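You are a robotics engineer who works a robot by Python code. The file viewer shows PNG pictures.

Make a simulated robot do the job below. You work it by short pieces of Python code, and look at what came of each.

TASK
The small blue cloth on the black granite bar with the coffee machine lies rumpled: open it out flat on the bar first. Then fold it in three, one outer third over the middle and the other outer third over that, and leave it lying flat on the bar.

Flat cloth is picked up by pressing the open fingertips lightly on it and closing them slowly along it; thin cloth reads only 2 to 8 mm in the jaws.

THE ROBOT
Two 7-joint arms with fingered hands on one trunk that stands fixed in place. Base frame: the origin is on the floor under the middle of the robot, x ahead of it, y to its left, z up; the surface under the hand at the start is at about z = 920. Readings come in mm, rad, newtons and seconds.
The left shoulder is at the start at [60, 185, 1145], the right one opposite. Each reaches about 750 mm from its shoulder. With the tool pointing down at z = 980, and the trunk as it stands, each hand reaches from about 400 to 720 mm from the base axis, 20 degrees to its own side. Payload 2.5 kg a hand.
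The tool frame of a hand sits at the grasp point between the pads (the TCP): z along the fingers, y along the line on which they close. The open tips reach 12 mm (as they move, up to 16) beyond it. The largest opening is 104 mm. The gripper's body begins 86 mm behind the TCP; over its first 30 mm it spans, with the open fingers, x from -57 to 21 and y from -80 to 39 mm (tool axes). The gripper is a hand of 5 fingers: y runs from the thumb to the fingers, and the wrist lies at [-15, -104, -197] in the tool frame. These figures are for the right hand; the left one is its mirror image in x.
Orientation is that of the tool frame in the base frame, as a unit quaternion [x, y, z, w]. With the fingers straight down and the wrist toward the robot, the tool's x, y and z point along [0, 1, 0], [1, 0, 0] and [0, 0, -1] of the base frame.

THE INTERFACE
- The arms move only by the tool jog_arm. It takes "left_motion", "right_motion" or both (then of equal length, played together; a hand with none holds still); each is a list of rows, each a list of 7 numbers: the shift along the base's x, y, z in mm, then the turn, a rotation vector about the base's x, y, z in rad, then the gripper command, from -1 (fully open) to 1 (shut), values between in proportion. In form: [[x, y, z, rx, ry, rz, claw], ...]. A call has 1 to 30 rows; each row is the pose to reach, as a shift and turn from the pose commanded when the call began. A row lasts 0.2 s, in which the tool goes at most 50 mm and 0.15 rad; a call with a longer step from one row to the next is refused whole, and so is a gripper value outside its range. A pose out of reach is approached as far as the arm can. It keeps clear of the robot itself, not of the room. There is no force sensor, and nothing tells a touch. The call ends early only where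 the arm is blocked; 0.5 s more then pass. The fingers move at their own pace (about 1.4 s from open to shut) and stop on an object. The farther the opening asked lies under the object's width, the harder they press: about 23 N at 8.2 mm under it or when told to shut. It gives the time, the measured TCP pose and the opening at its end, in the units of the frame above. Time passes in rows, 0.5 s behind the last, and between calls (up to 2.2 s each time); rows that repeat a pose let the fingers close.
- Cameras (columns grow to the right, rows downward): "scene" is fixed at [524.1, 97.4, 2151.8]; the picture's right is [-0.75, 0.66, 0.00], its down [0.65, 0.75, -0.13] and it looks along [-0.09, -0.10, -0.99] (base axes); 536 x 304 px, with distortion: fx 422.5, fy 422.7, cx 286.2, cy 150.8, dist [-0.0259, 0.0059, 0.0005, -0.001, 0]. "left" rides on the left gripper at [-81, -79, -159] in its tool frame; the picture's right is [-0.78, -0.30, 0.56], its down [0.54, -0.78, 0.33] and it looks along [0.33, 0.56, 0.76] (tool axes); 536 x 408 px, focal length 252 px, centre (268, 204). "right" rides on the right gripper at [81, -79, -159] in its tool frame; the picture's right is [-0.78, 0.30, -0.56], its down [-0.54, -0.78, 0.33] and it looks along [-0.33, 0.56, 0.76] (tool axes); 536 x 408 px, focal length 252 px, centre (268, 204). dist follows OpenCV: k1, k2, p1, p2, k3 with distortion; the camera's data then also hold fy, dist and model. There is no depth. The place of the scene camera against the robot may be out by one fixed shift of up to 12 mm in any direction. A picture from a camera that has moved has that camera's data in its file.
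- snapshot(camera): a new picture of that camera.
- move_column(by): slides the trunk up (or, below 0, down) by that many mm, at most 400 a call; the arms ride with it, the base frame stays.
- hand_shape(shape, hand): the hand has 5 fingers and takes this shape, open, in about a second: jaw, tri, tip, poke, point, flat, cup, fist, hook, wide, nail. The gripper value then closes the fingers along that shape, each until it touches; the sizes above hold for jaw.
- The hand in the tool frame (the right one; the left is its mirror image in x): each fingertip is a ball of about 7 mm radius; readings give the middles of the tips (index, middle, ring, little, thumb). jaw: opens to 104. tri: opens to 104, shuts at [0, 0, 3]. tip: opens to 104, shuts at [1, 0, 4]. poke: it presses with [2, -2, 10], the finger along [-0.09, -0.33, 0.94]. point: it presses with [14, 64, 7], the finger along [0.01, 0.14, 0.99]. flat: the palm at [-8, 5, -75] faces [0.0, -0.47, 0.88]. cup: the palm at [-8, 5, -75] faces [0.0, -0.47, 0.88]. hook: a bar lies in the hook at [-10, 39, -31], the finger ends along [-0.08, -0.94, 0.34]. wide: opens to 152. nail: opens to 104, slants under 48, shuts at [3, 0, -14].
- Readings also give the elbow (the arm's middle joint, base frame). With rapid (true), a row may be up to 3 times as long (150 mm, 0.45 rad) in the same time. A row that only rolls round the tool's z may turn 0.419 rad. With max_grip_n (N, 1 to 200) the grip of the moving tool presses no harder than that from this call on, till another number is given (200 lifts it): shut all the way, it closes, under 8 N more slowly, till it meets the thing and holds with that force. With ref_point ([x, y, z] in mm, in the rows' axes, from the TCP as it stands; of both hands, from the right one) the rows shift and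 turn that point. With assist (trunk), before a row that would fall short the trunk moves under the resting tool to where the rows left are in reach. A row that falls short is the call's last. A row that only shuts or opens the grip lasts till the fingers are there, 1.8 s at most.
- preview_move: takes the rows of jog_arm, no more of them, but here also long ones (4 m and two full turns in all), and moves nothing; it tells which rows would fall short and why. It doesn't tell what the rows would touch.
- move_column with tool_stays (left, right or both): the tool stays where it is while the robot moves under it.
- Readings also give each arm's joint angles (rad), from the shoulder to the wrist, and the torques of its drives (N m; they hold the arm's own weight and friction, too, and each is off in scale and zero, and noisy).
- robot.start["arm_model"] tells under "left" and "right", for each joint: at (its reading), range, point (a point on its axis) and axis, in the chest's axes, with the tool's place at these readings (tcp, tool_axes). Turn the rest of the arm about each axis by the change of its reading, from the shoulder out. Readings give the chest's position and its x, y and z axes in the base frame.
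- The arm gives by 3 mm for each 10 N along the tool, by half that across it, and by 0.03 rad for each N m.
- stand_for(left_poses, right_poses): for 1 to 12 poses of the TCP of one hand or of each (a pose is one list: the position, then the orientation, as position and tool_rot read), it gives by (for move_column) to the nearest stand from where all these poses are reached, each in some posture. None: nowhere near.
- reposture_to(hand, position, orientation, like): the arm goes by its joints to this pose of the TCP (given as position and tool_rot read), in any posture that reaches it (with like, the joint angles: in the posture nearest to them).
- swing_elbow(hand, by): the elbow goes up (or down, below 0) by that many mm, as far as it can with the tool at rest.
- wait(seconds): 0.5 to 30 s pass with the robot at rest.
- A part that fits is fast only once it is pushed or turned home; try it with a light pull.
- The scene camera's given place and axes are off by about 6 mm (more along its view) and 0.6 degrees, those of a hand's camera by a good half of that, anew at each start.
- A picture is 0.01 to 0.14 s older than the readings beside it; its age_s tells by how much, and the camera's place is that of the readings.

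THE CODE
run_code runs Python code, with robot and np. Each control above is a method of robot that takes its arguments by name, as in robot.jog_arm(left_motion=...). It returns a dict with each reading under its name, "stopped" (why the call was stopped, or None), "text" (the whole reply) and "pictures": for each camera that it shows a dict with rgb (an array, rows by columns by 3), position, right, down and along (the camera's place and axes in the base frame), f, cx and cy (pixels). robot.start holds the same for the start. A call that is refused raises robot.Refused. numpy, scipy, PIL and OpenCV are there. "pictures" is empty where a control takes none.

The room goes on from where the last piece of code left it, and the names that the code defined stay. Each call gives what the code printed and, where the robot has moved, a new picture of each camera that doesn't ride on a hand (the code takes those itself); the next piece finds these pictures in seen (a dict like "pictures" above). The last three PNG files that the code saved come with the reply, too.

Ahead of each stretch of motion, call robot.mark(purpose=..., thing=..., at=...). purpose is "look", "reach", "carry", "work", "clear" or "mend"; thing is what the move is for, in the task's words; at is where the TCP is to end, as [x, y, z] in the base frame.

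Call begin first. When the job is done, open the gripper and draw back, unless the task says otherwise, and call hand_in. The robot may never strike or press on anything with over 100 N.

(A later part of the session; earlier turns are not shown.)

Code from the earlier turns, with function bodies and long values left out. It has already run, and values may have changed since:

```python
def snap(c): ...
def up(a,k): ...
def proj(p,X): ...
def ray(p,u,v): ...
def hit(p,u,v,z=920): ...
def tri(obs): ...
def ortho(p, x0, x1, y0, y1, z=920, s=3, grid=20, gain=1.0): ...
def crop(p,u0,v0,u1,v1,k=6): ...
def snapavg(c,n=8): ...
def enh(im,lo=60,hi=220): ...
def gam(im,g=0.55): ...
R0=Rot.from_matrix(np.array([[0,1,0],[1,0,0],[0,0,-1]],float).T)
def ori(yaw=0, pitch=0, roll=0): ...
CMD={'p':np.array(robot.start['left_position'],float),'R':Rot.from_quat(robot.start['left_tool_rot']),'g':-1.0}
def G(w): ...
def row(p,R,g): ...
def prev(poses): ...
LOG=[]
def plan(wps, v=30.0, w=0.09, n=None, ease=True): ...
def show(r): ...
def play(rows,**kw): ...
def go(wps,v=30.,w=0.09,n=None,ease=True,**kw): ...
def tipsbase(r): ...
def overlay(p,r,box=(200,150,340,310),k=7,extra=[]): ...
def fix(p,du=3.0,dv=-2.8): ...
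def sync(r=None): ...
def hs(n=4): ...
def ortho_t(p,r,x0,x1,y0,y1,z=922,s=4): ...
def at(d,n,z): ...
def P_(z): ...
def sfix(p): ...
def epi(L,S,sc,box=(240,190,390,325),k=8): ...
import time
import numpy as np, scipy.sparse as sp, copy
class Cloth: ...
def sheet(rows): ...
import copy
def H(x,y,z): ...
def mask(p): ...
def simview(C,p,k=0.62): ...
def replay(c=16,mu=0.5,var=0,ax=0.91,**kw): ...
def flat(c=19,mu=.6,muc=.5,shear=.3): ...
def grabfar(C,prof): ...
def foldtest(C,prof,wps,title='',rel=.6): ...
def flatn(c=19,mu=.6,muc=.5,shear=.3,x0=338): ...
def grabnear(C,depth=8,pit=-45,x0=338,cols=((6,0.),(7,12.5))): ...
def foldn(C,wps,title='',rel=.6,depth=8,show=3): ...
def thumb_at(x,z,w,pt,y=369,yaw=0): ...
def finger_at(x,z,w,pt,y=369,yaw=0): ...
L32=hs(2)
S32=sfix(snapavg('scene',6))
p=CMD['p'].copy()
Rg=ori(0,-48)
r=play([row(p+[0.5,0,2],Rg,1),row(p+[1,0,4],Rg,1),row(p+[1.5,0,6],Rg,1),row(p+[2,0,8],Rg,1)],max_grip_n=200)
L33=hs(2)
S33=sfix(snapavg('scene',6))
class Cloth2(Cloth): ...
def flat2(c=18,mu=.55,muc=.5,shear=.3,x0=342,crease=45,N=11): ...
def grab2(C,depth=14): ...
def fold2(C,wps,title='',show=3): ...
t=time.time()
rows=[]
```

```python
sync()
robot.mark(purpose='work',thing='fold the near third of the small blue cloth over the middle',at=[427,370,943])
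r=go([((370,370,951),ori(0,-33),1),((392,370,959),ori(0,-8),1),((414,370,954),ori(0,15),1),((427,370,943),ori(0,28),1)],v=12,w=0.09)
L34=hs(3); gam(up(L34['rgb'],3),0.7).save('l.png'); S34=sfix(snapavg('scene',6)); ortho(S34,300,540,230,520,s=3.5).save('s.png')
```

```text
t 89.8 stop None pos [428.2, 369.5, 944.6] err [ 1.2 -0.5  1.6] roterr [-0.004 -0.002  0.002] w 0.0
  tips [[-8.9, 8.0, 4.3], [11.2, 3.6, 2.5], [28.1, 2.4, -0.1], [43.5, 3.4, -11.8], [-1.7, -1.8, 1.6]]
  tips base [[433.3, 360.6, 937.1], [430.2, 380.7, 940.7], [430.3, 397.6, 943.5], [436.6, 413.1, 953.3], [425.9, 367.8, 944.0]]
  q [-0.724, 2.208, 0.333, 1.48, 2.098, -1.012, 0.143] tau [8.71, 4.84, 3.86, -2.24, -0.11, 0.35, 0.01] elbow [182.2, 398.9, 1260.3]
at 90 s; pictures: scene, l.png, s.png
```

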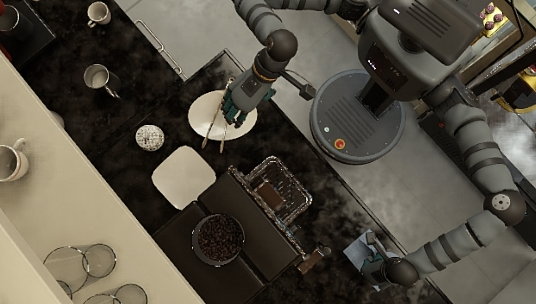

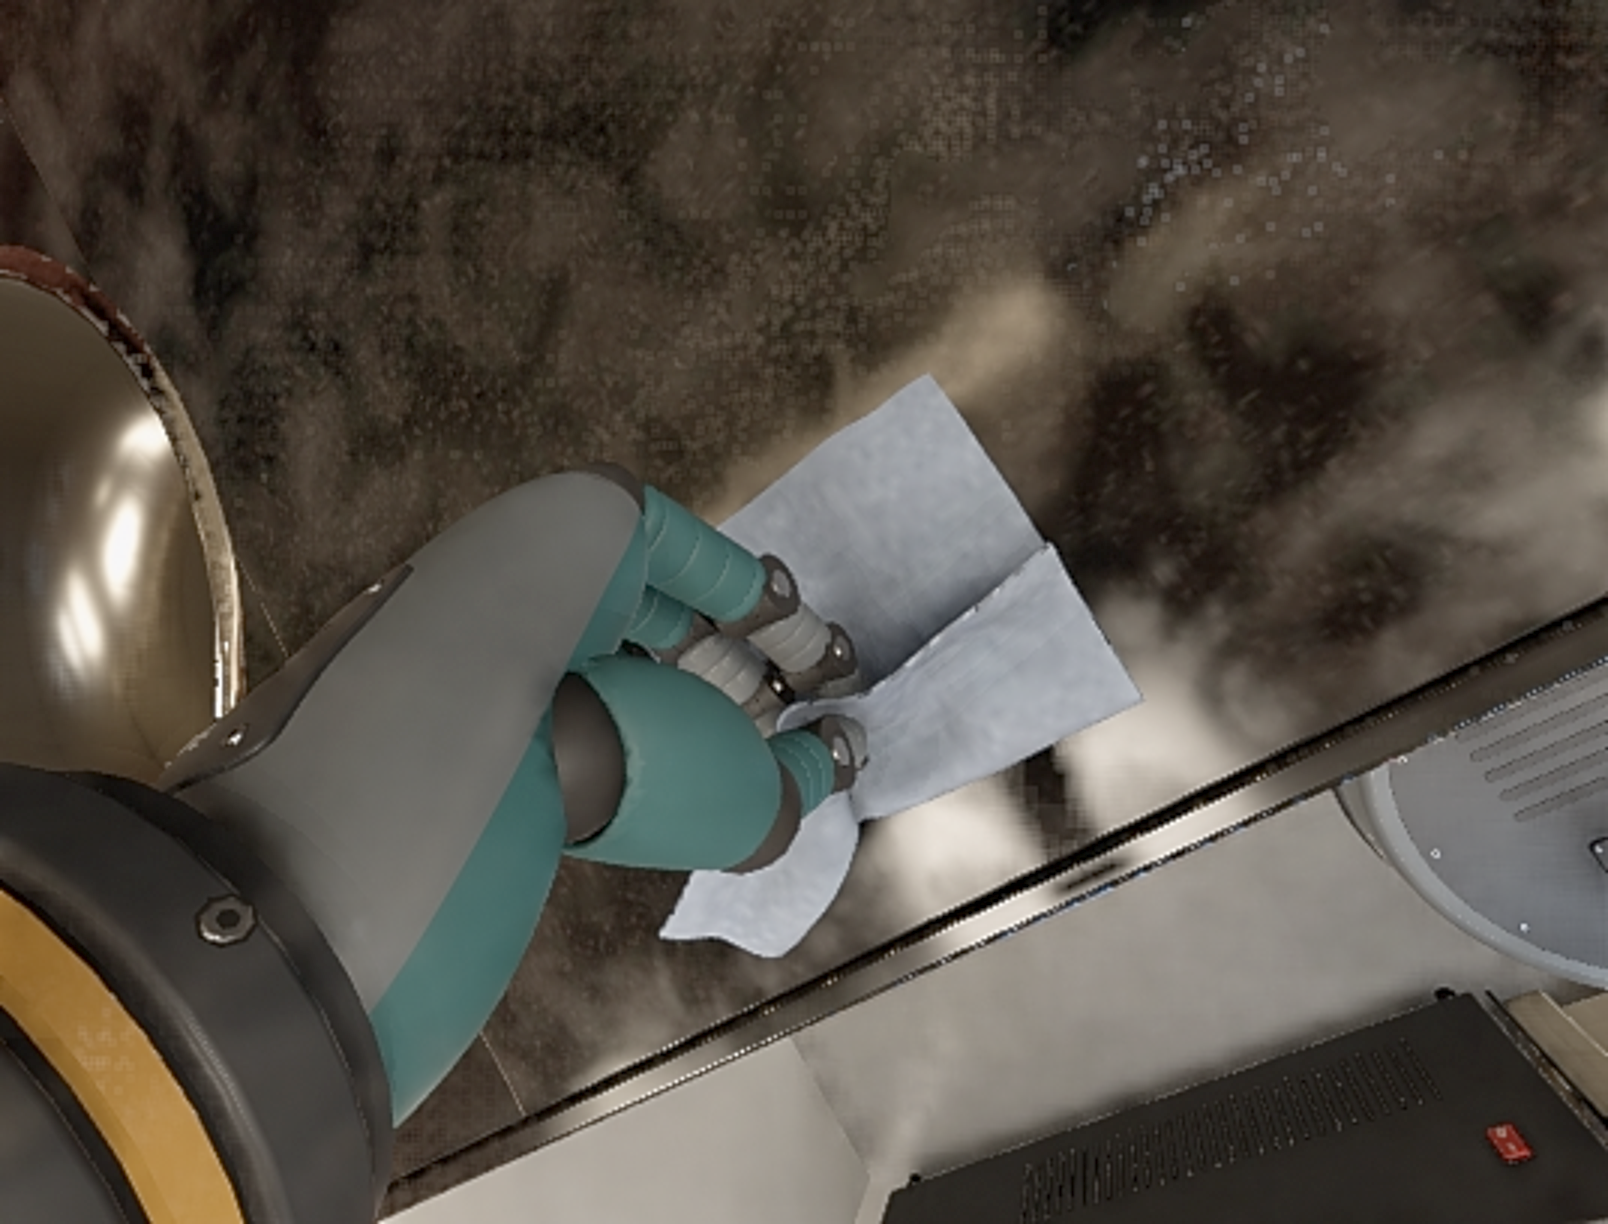

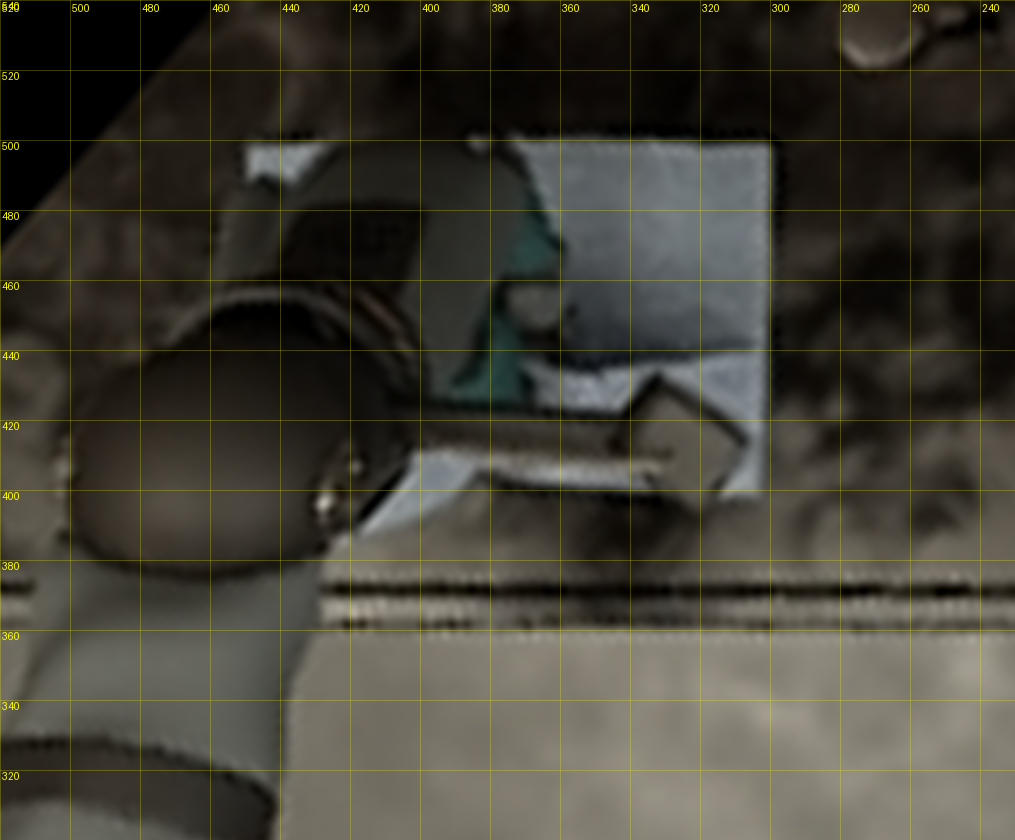

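```python
L34=hs(8)
enh(crop(L34,205,170,395,335,7),30,220).save('l.png'); ortho_t(L34,LOG[-1],340,520,280,500,z=922,s=5).save('s.png')
```

```text
at 90 s; pictures: l.png, s.png
```

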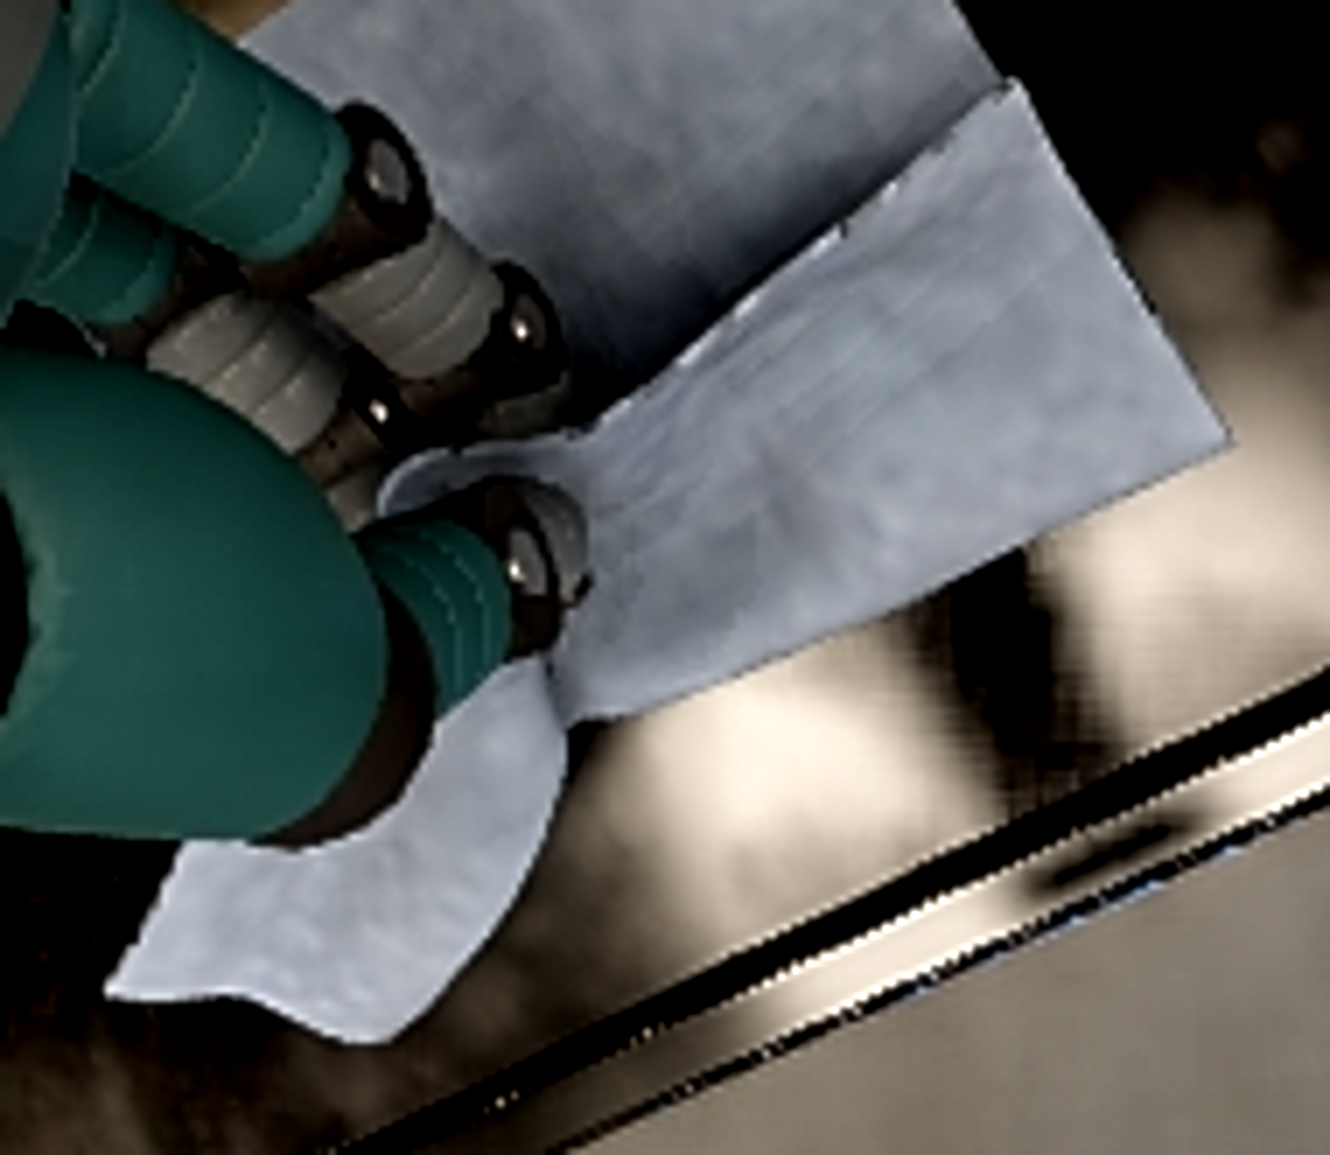

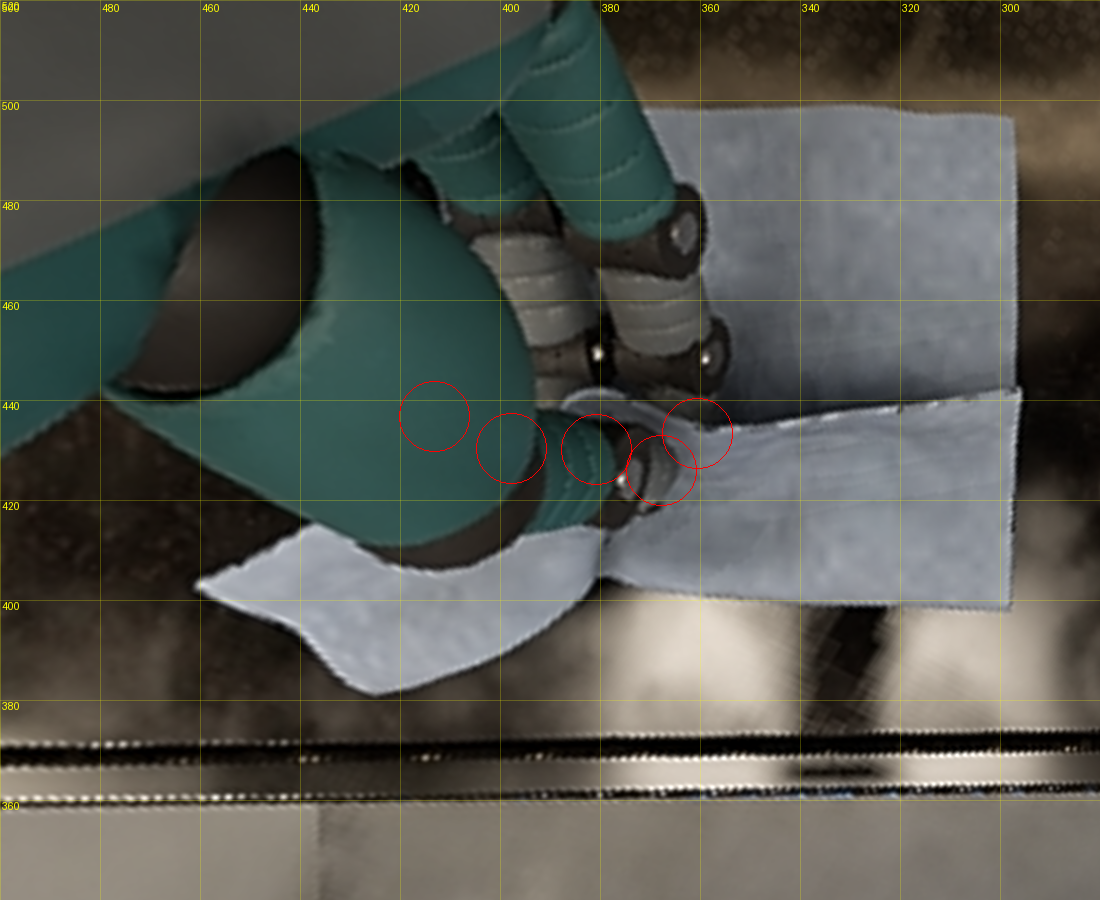

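```python
def state34(c=18,N=11,wrap=(9,-9),crease=45,mu=.55,shear=.3):
    C=flat2(c,mu=mu,N=N,crease=crease,shear=shear); pins=[];loc=[];hx=157/(N-1)
    for j,tx,ty in ((N//2,-2.,3),(N//2+1,wrap[0],wrap[1])):
        for i in (0,1): pins.append(i*N+j);loc.append((tx,ty,2-14+i*hx))
    C.grab(pins,loc,H(356,370,934),ori(0,-48),T=.4)
    C.path([(H(370,370,951),ori(0,-33)),(H(392,370,959),ori(0,-8)),(H(414,370,954),ori(0,15)),(H(428,369.5,944.5),ori(0,28))],60); C.rest(.3); return C
t=time.time(); rows=[]; ST={}
for key in ((15,11,(8,-8),45),(18,11,(8,-8),45),(18,11,(6,-9.5),60),(15,13,(7,-5.5),60)):
    C0=state34(*key); ST[key]=C0
    o=[simview(C0,L34).crop((0,0,200,200)).resize((190,190)).crop((0,0,190,300)),C0.draw(425,373,k=1.0,size=190,title=str(key))]
    for n,w in {'release':[],
      'over25':[(H(452,370,950),ori(0,28)),(H(429,370,944),ori(0,28))],
      'yaw-35':[(H(434,370,948),ori(-35,28)),(H(429,370,944),ori(-15,28))],
      'roll':[(H(432,370,952),ori(-15,28,25)),(H(429,370,944),ori(-15,28))],
      'over+yaw':[(H(444,368,952),ori(-30,28)),(H(429,370,944),ori(-15,28))],
      'right':[(H(438,358,950),ori(-20,28)),(H(429,370,944),ori(-10,28))]}.items():
        C=copy.deepcopy(C0); C.path(w,60); C.rest(.15); C.pins=None; C.rest(.6); o.append(C.draw(425,373,k=1.0,size=190,title=n))
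    rows.append(o)
sheet(rows).save('s.png'); print(time.time()-t)
```

```text
70.73261880874634
at 90 s; pictures: s.png
```

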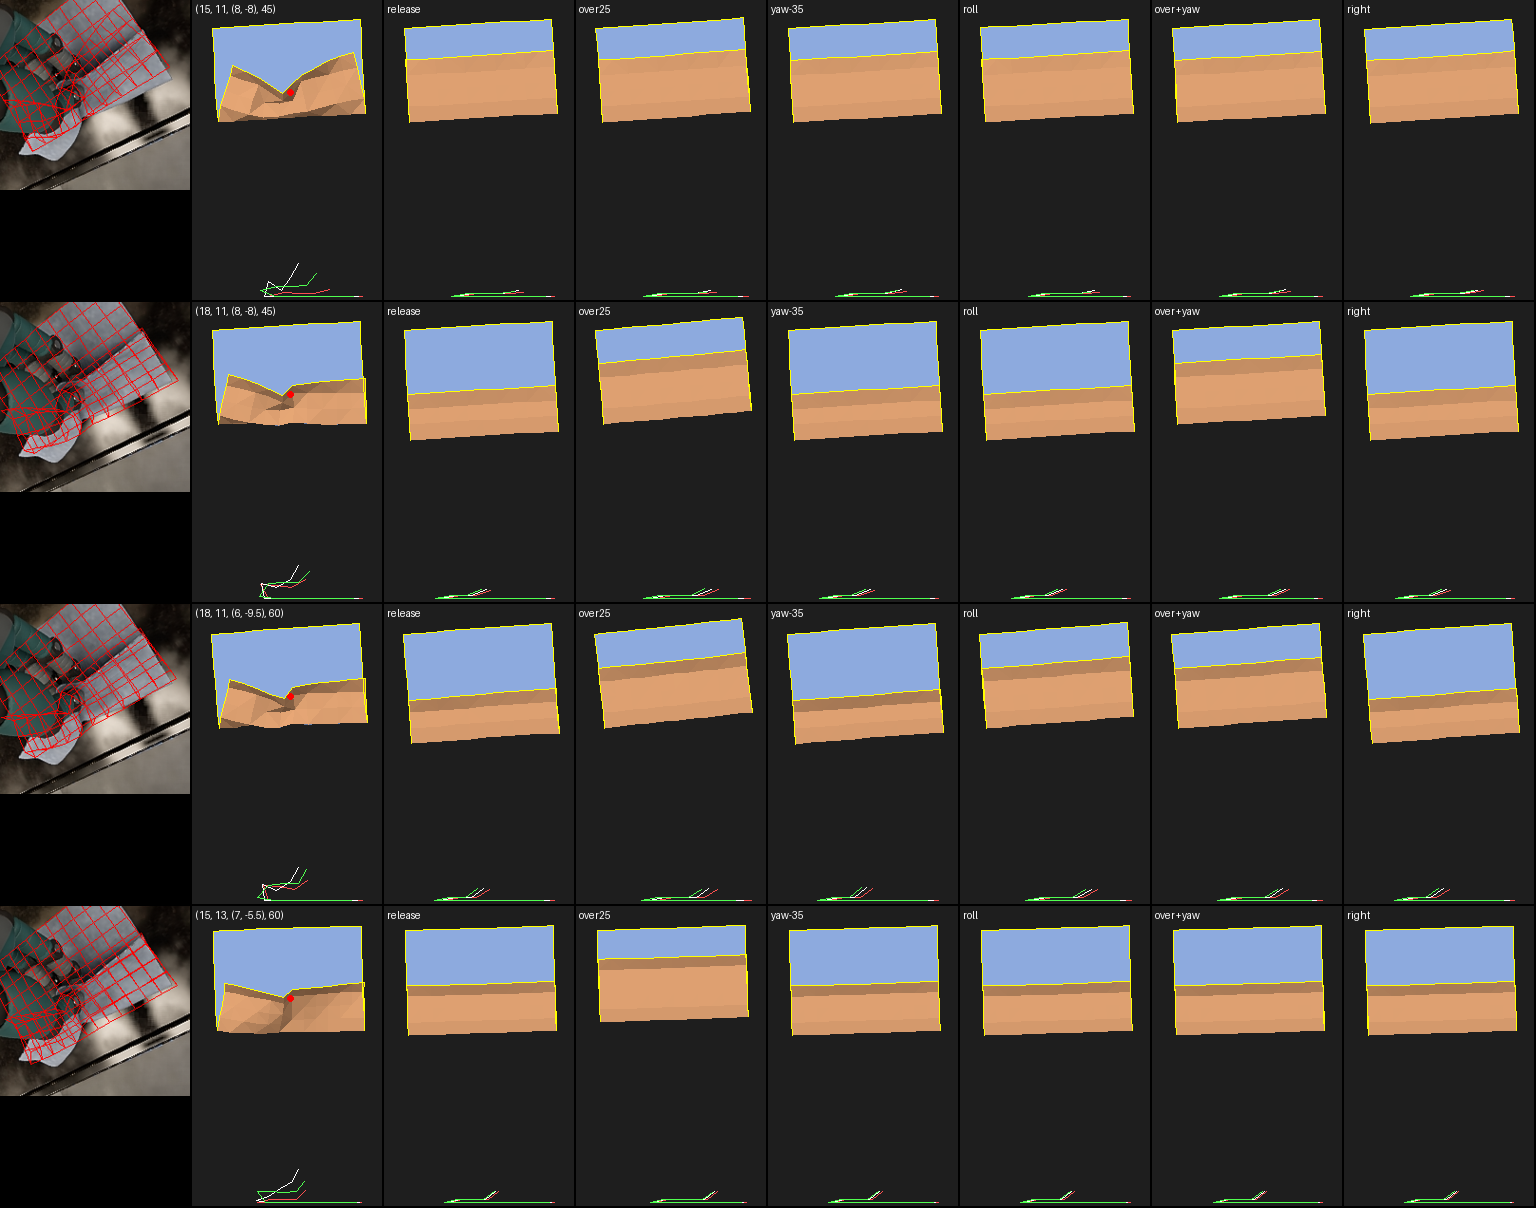

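```python
def lagstate(c=15,N=11,crease=45,mu=.55):
    C=flat2(c,mu=mu,N=N,crease=crease); pins=[];loc=[];hx=157/(N-1); j=N//2
    for i in (0,1): pins.append(i*N+j);loc.append((0,2,2-14+i*hx))
    pins.append(j-1);loc.append((-C.h,2,-12))
    C.grab(pins,loc,H(356,370,934),ori(0,-48),T=.3)
    k=N-1; c0=C.x[k].copy(); c1=np.array([384,420,18.]); P=np.r_[C.pins,k]; base=C.pins
    W=[(H(356,370,934),-48),(H(370,370,951),-33),(H(392,370,959),-8),(H(414,370,954),15),(H(428,369.5,943),28)]
    C.pins=P; n=2600
    for s_ in range(n):
        u=(s_+1)/n; a=u*4; i=min(int(a),3); f=a-i
        if s_%20==0 or s_==n-1: pass
        p=np.array(W[i][0])*(1-f)+np.array(W[i+1][0])*f; th=np.radians(W[i][1]*(1-f)+W[i+1][1]*f)
        M=np.array([[np.cos(th),0,np.sin(th)],[0,1,0],[-np.sin(th),0,np.cos(th)]])@R0m
        C.step(np.r_[C.loc@M.T+p,[c0+(c1-c0)*u]])
    C.pins=base; C.hp=p; C.hR=ori(0,28); C.rest(.4); C.mksamp(); return C
R0m=R0.as_matrix()
def sweep(C,pts,offs,v=70,rad=9.,mub=1.0,cb=None):
    pts=[np.array(H(*p),float) for p in pts]; offs=np.array(offs,float)
    for a,b in zip(pts[:-1],pts[1:]):
        n=max(1,int(np.linalg.norm(b-a)/v/C.dt)); vel=(b-a)/(n*C.dt)
        for i in range(n): C.step(None,(a+(b-a)*(i+1)/n+offs,[vel]*len(offs),rad,mub))
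        if cb: cb(C)
def thumboffs(pt): return ori(0,pt).apply([[0,0,0],[0,-8,-6],[0,-16,-12],[0,-24,-19],[0,-30,-27]])
t=time.time(); rows=[]; LAG={}
for key in ((12,11,45),(14,11,50),(14,13,50)):
    C0=lagstate(*key); LAG[key]=C0
    o=[simview(C0,L34).crop((0,0,200,200)).resize((190,190)).crop((0,0,190,300)),C0.draw(425,373,k=1.0,size=190,title=str(key))]
    C=copy.deepcopy(C0); C.pins=None; C.rest(.6); o.append(C.draw(425,373,k=1.0,size=190,title='release'))
    C=copy.deepcopy(C0); C.pins=None
    sweep(C,[(420,369,944),(418,375,938),(418,405,938),(426,435,938),(436,462,938)],thumboffs(10),cb=lambda C:o.append(C.draw(425,373,k=1.0,size=190,title='sweep')))
    C.rest(.5); o.append(C.draw(425,373,k=1.0,size=190,title='end')); rows.append(o)
sheet(rows).save('s.png'); print(time.time()-t)
```

```text
22.361517906188965
at 90 s; pictures: s.png
```

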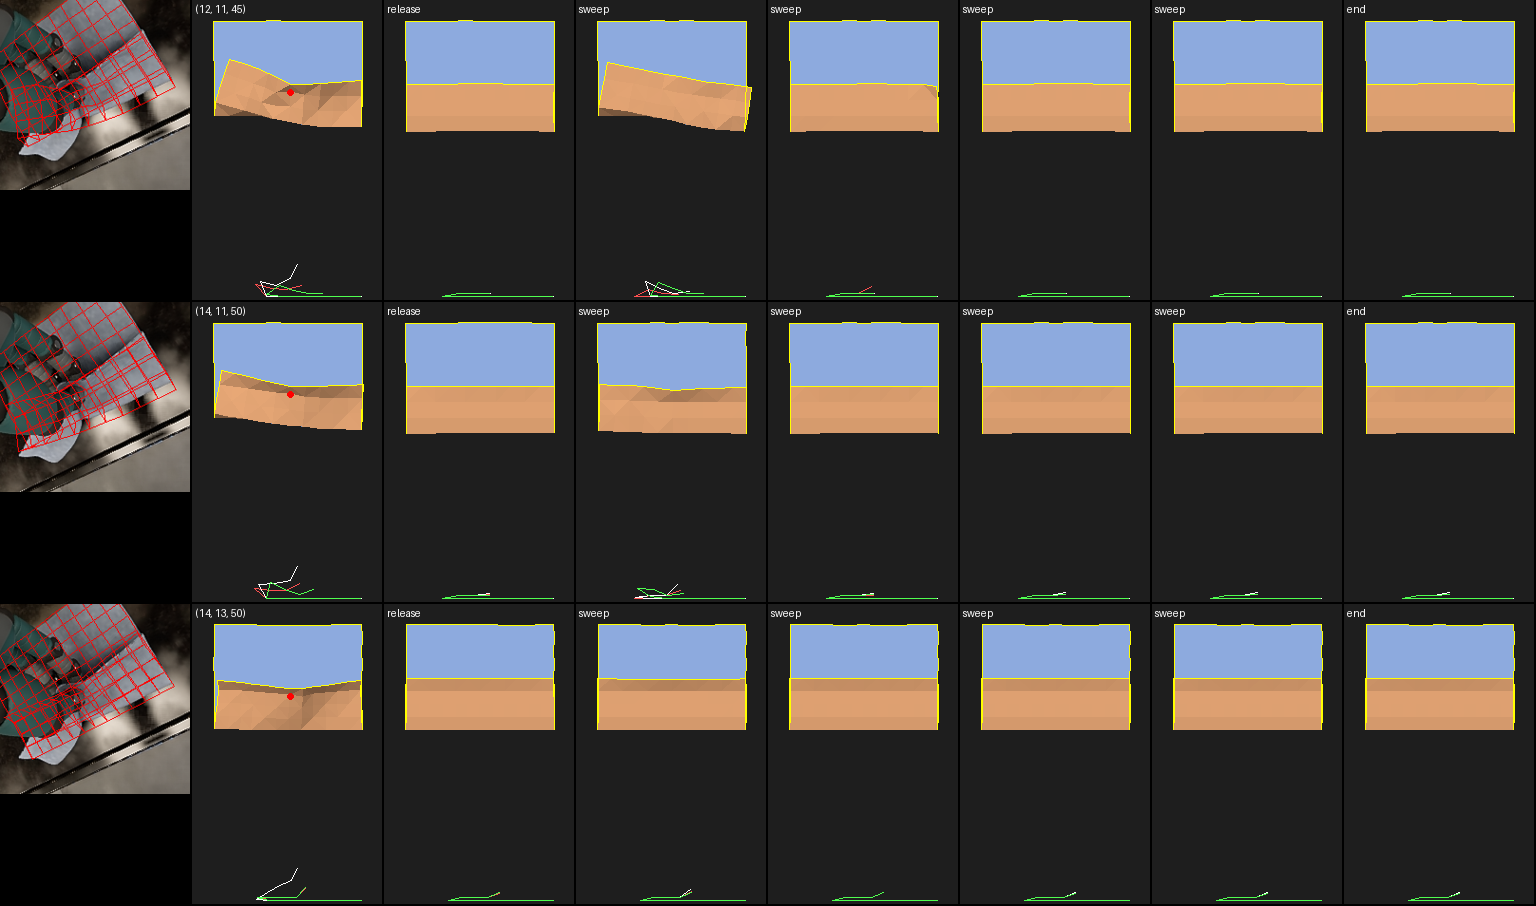

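```python
sync()
robot.mark(purpose='work',thing='let the first third of the small blue cloth down',at=[458,369,944])
r=go([thumb_at(425,943,15,19,368),thumb_at(425,942,32,9,368),thumb_at(425,941,52,-3,368)],n=7,ease=False)
L35=hs(3); gam(up(L35['rgb'],3),0.7).save('l.png'); S35=sfix(snapavg('scene',6)); ortho(S35,300,540,230,520,s=3.5).save('s.png')
```

```text
t 91.8 stop None pos [458.0, 368.0, 943.2] err [-0.8  0.  -2.6] roterr [ 0.001  0.    -0.001] w 46.7
  tips [[-5.9, 33.3, 4.1], [10.6, 32.7, 4.4], [28.1, 32.9, -0.4], [42.7, 35.0, -12.7], [0.1, -33.6, 2.2]]
  tips base [[491.5, 362.1, 940.8], [490.9, 378.6, 940.5], [490.9, 396.1, 945.4], [492.3, 410.6, 957.8], [424.6, 368.2, 939.2]]
  q [-0.314, 1.997, -0.035, 1.88, 1.443, -0.473, 0.62] tau [5.89, 7.94, 5.16, -2.36, -0.11, 0.65, -0.08] elbow [112.1, 430.6, 1247.6]
at 92 s; pictures: scene, l.png, s.png
```

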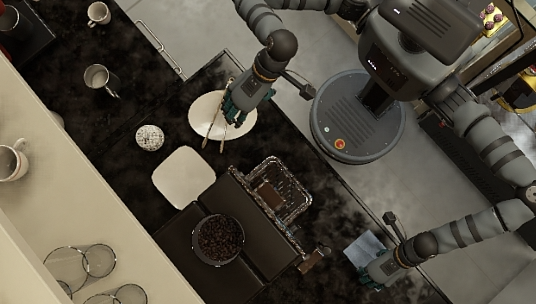

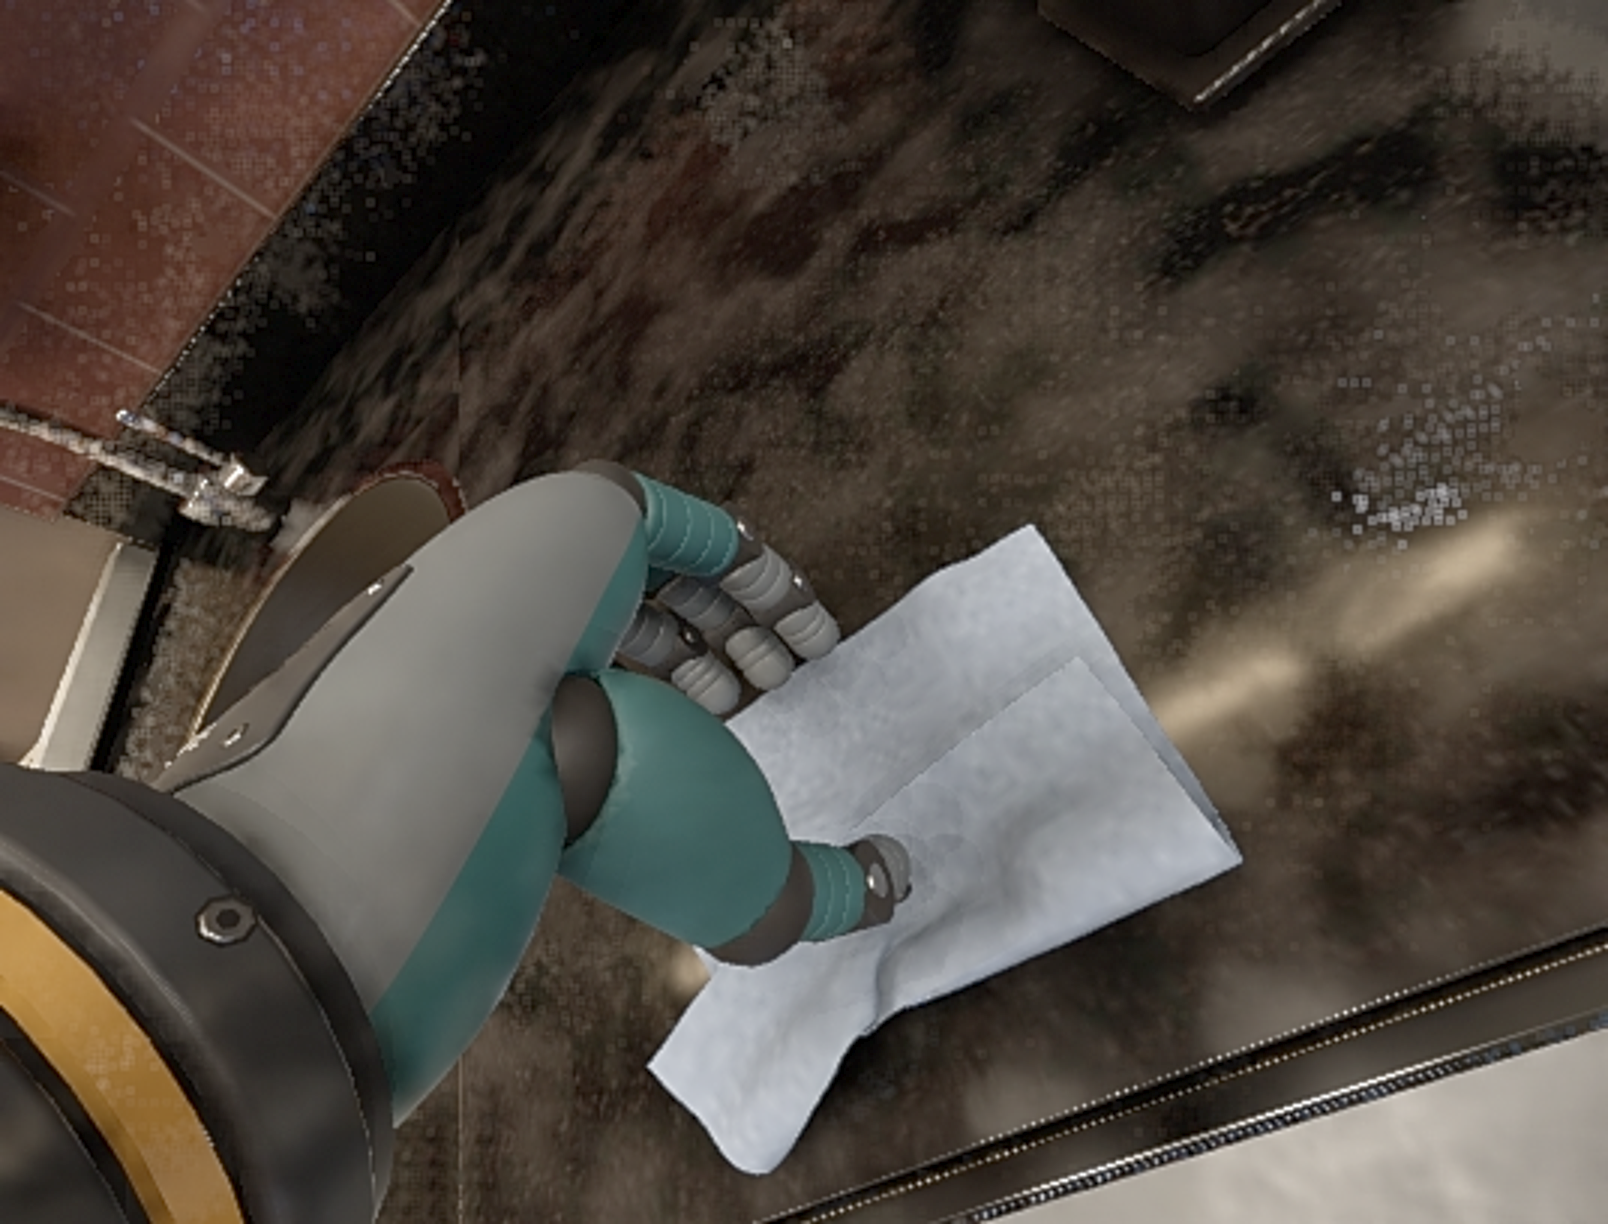

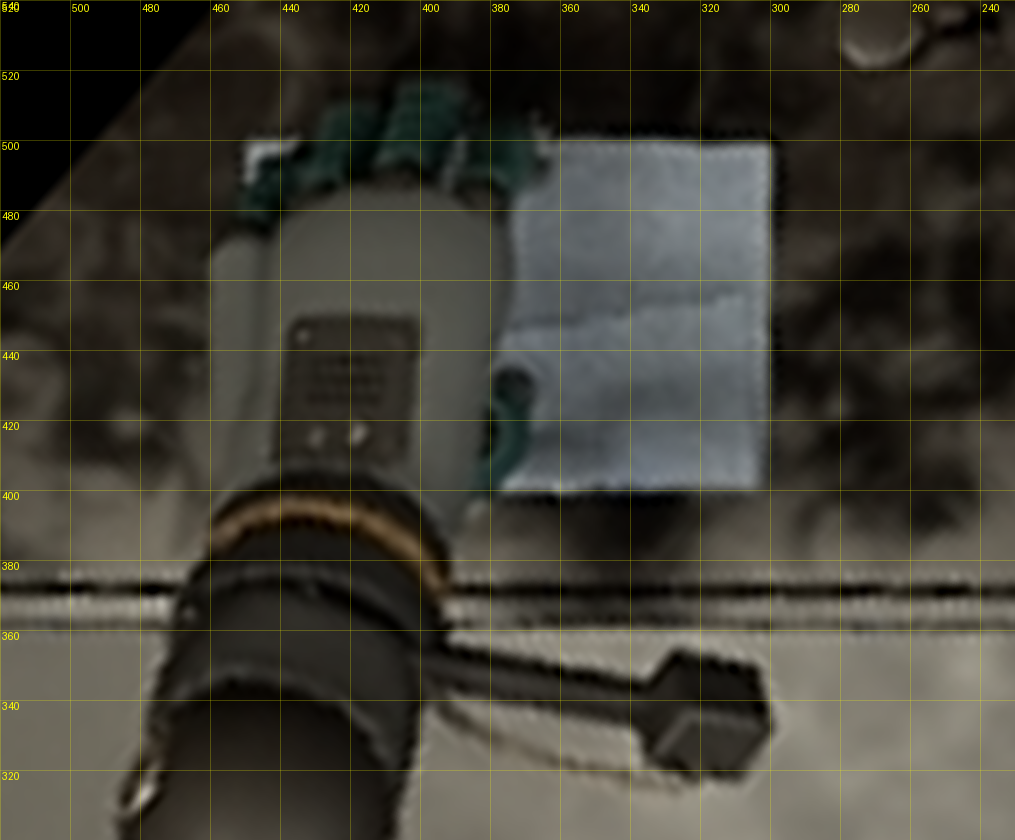

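```python
L35=hs(8)
enh(crop(L35,205,250,345,400,8),70,230).save('l.png'); ortho_t(L35,LOG[-1],340,520,280,500,z=922,s=5).save('s.png')
```

```text
at 92 s; pictures: l.png, s.png
```

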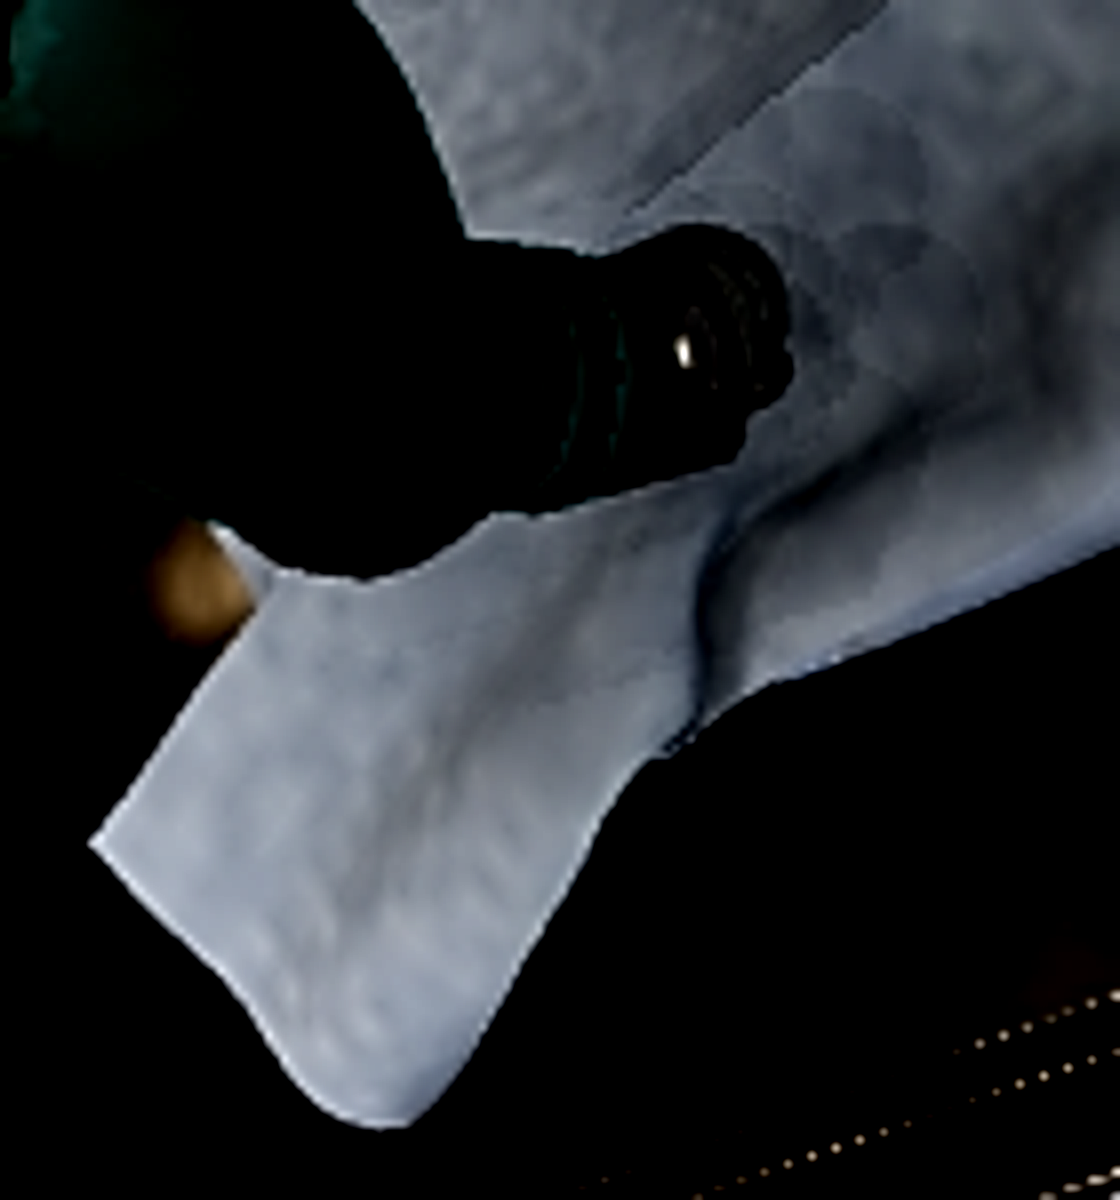

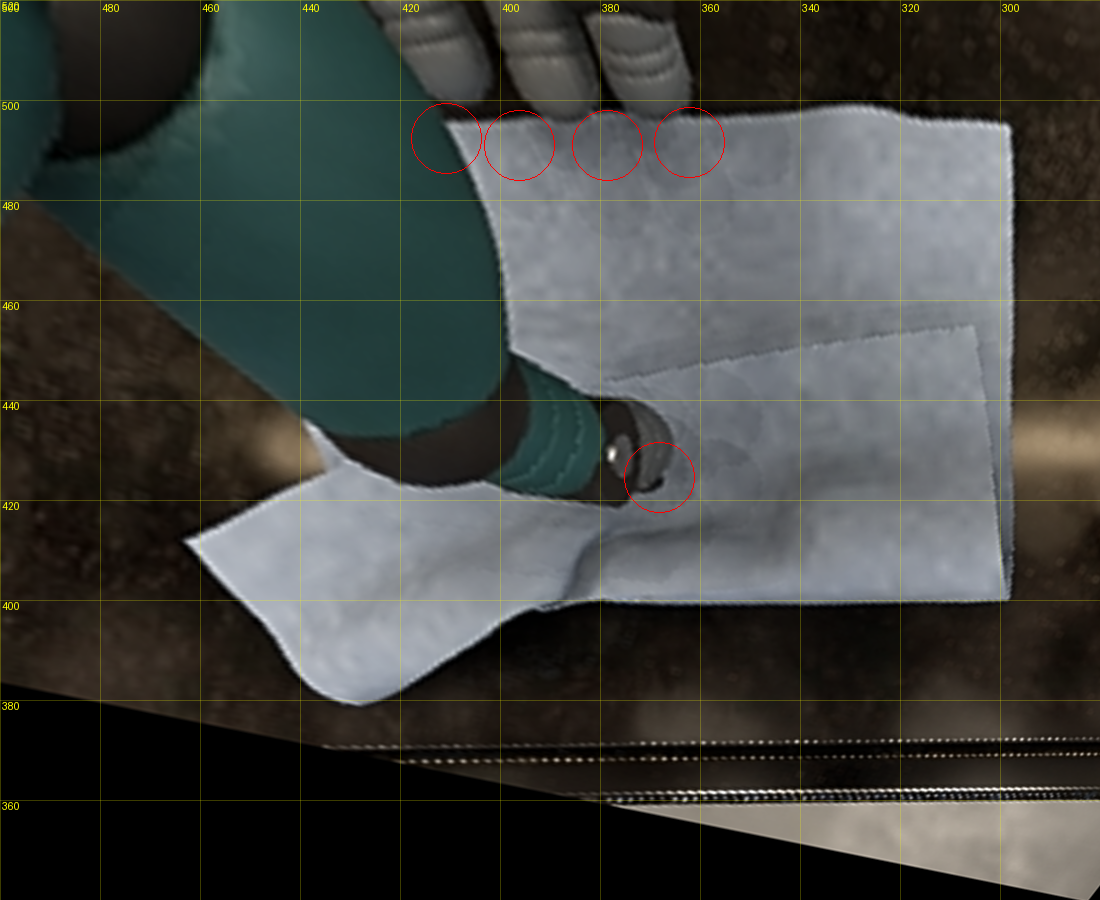

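```python
sync()
robot.mark(purpose='mend',thing='straighten the left end of the first fold',at=[425,462,968])
r=go([((455,385,966),ori(0,0),G(52)),((425,462,972),ori(0,0),G(46))],v=22)
L36=hs(6); gam(up(L36['rgb'],3),0.8).save('l.png'); ortho_t(L36,r,340,520,280,500,z=922,s=5).save('r.png'); S36=sfix(snapavg('scene',6)); ortho(S36,300,540,230,520,s=3.5).save('s.png')
```

```text
t 93.5 stop None pos [424.6, 462.3, 972.1] err [-0.4  0.3  0.1] roterr [-0.003 -0.003  0.   ] w 45.7
  tips [[-5.6, 30.6, 3.2], [10.9, 30.4, 3.9], [28.1, 31.2, 0.2], [43.1, 32.0, -12.2], [0.4, -30.9, 3.4]]
  tips base [[455.2, 456.7, 969.0], [455.0, 473.2, 968.3], [455.8, 490.4, 971.9], [456.6, 505.4, 984.3], [393.7, 462.7, 968.6]]
  q [0.173, 1.854, -0.365, 1.63, 1.887, -0.726, -0.066] tau [4.24, 9.63, 5.76, -1.55, -0.02, 0.8, 0.05] elbow [68.1, 444.2, 1215.7]
at 94 s; pictures: scene, l.png, r.png, s.png
```

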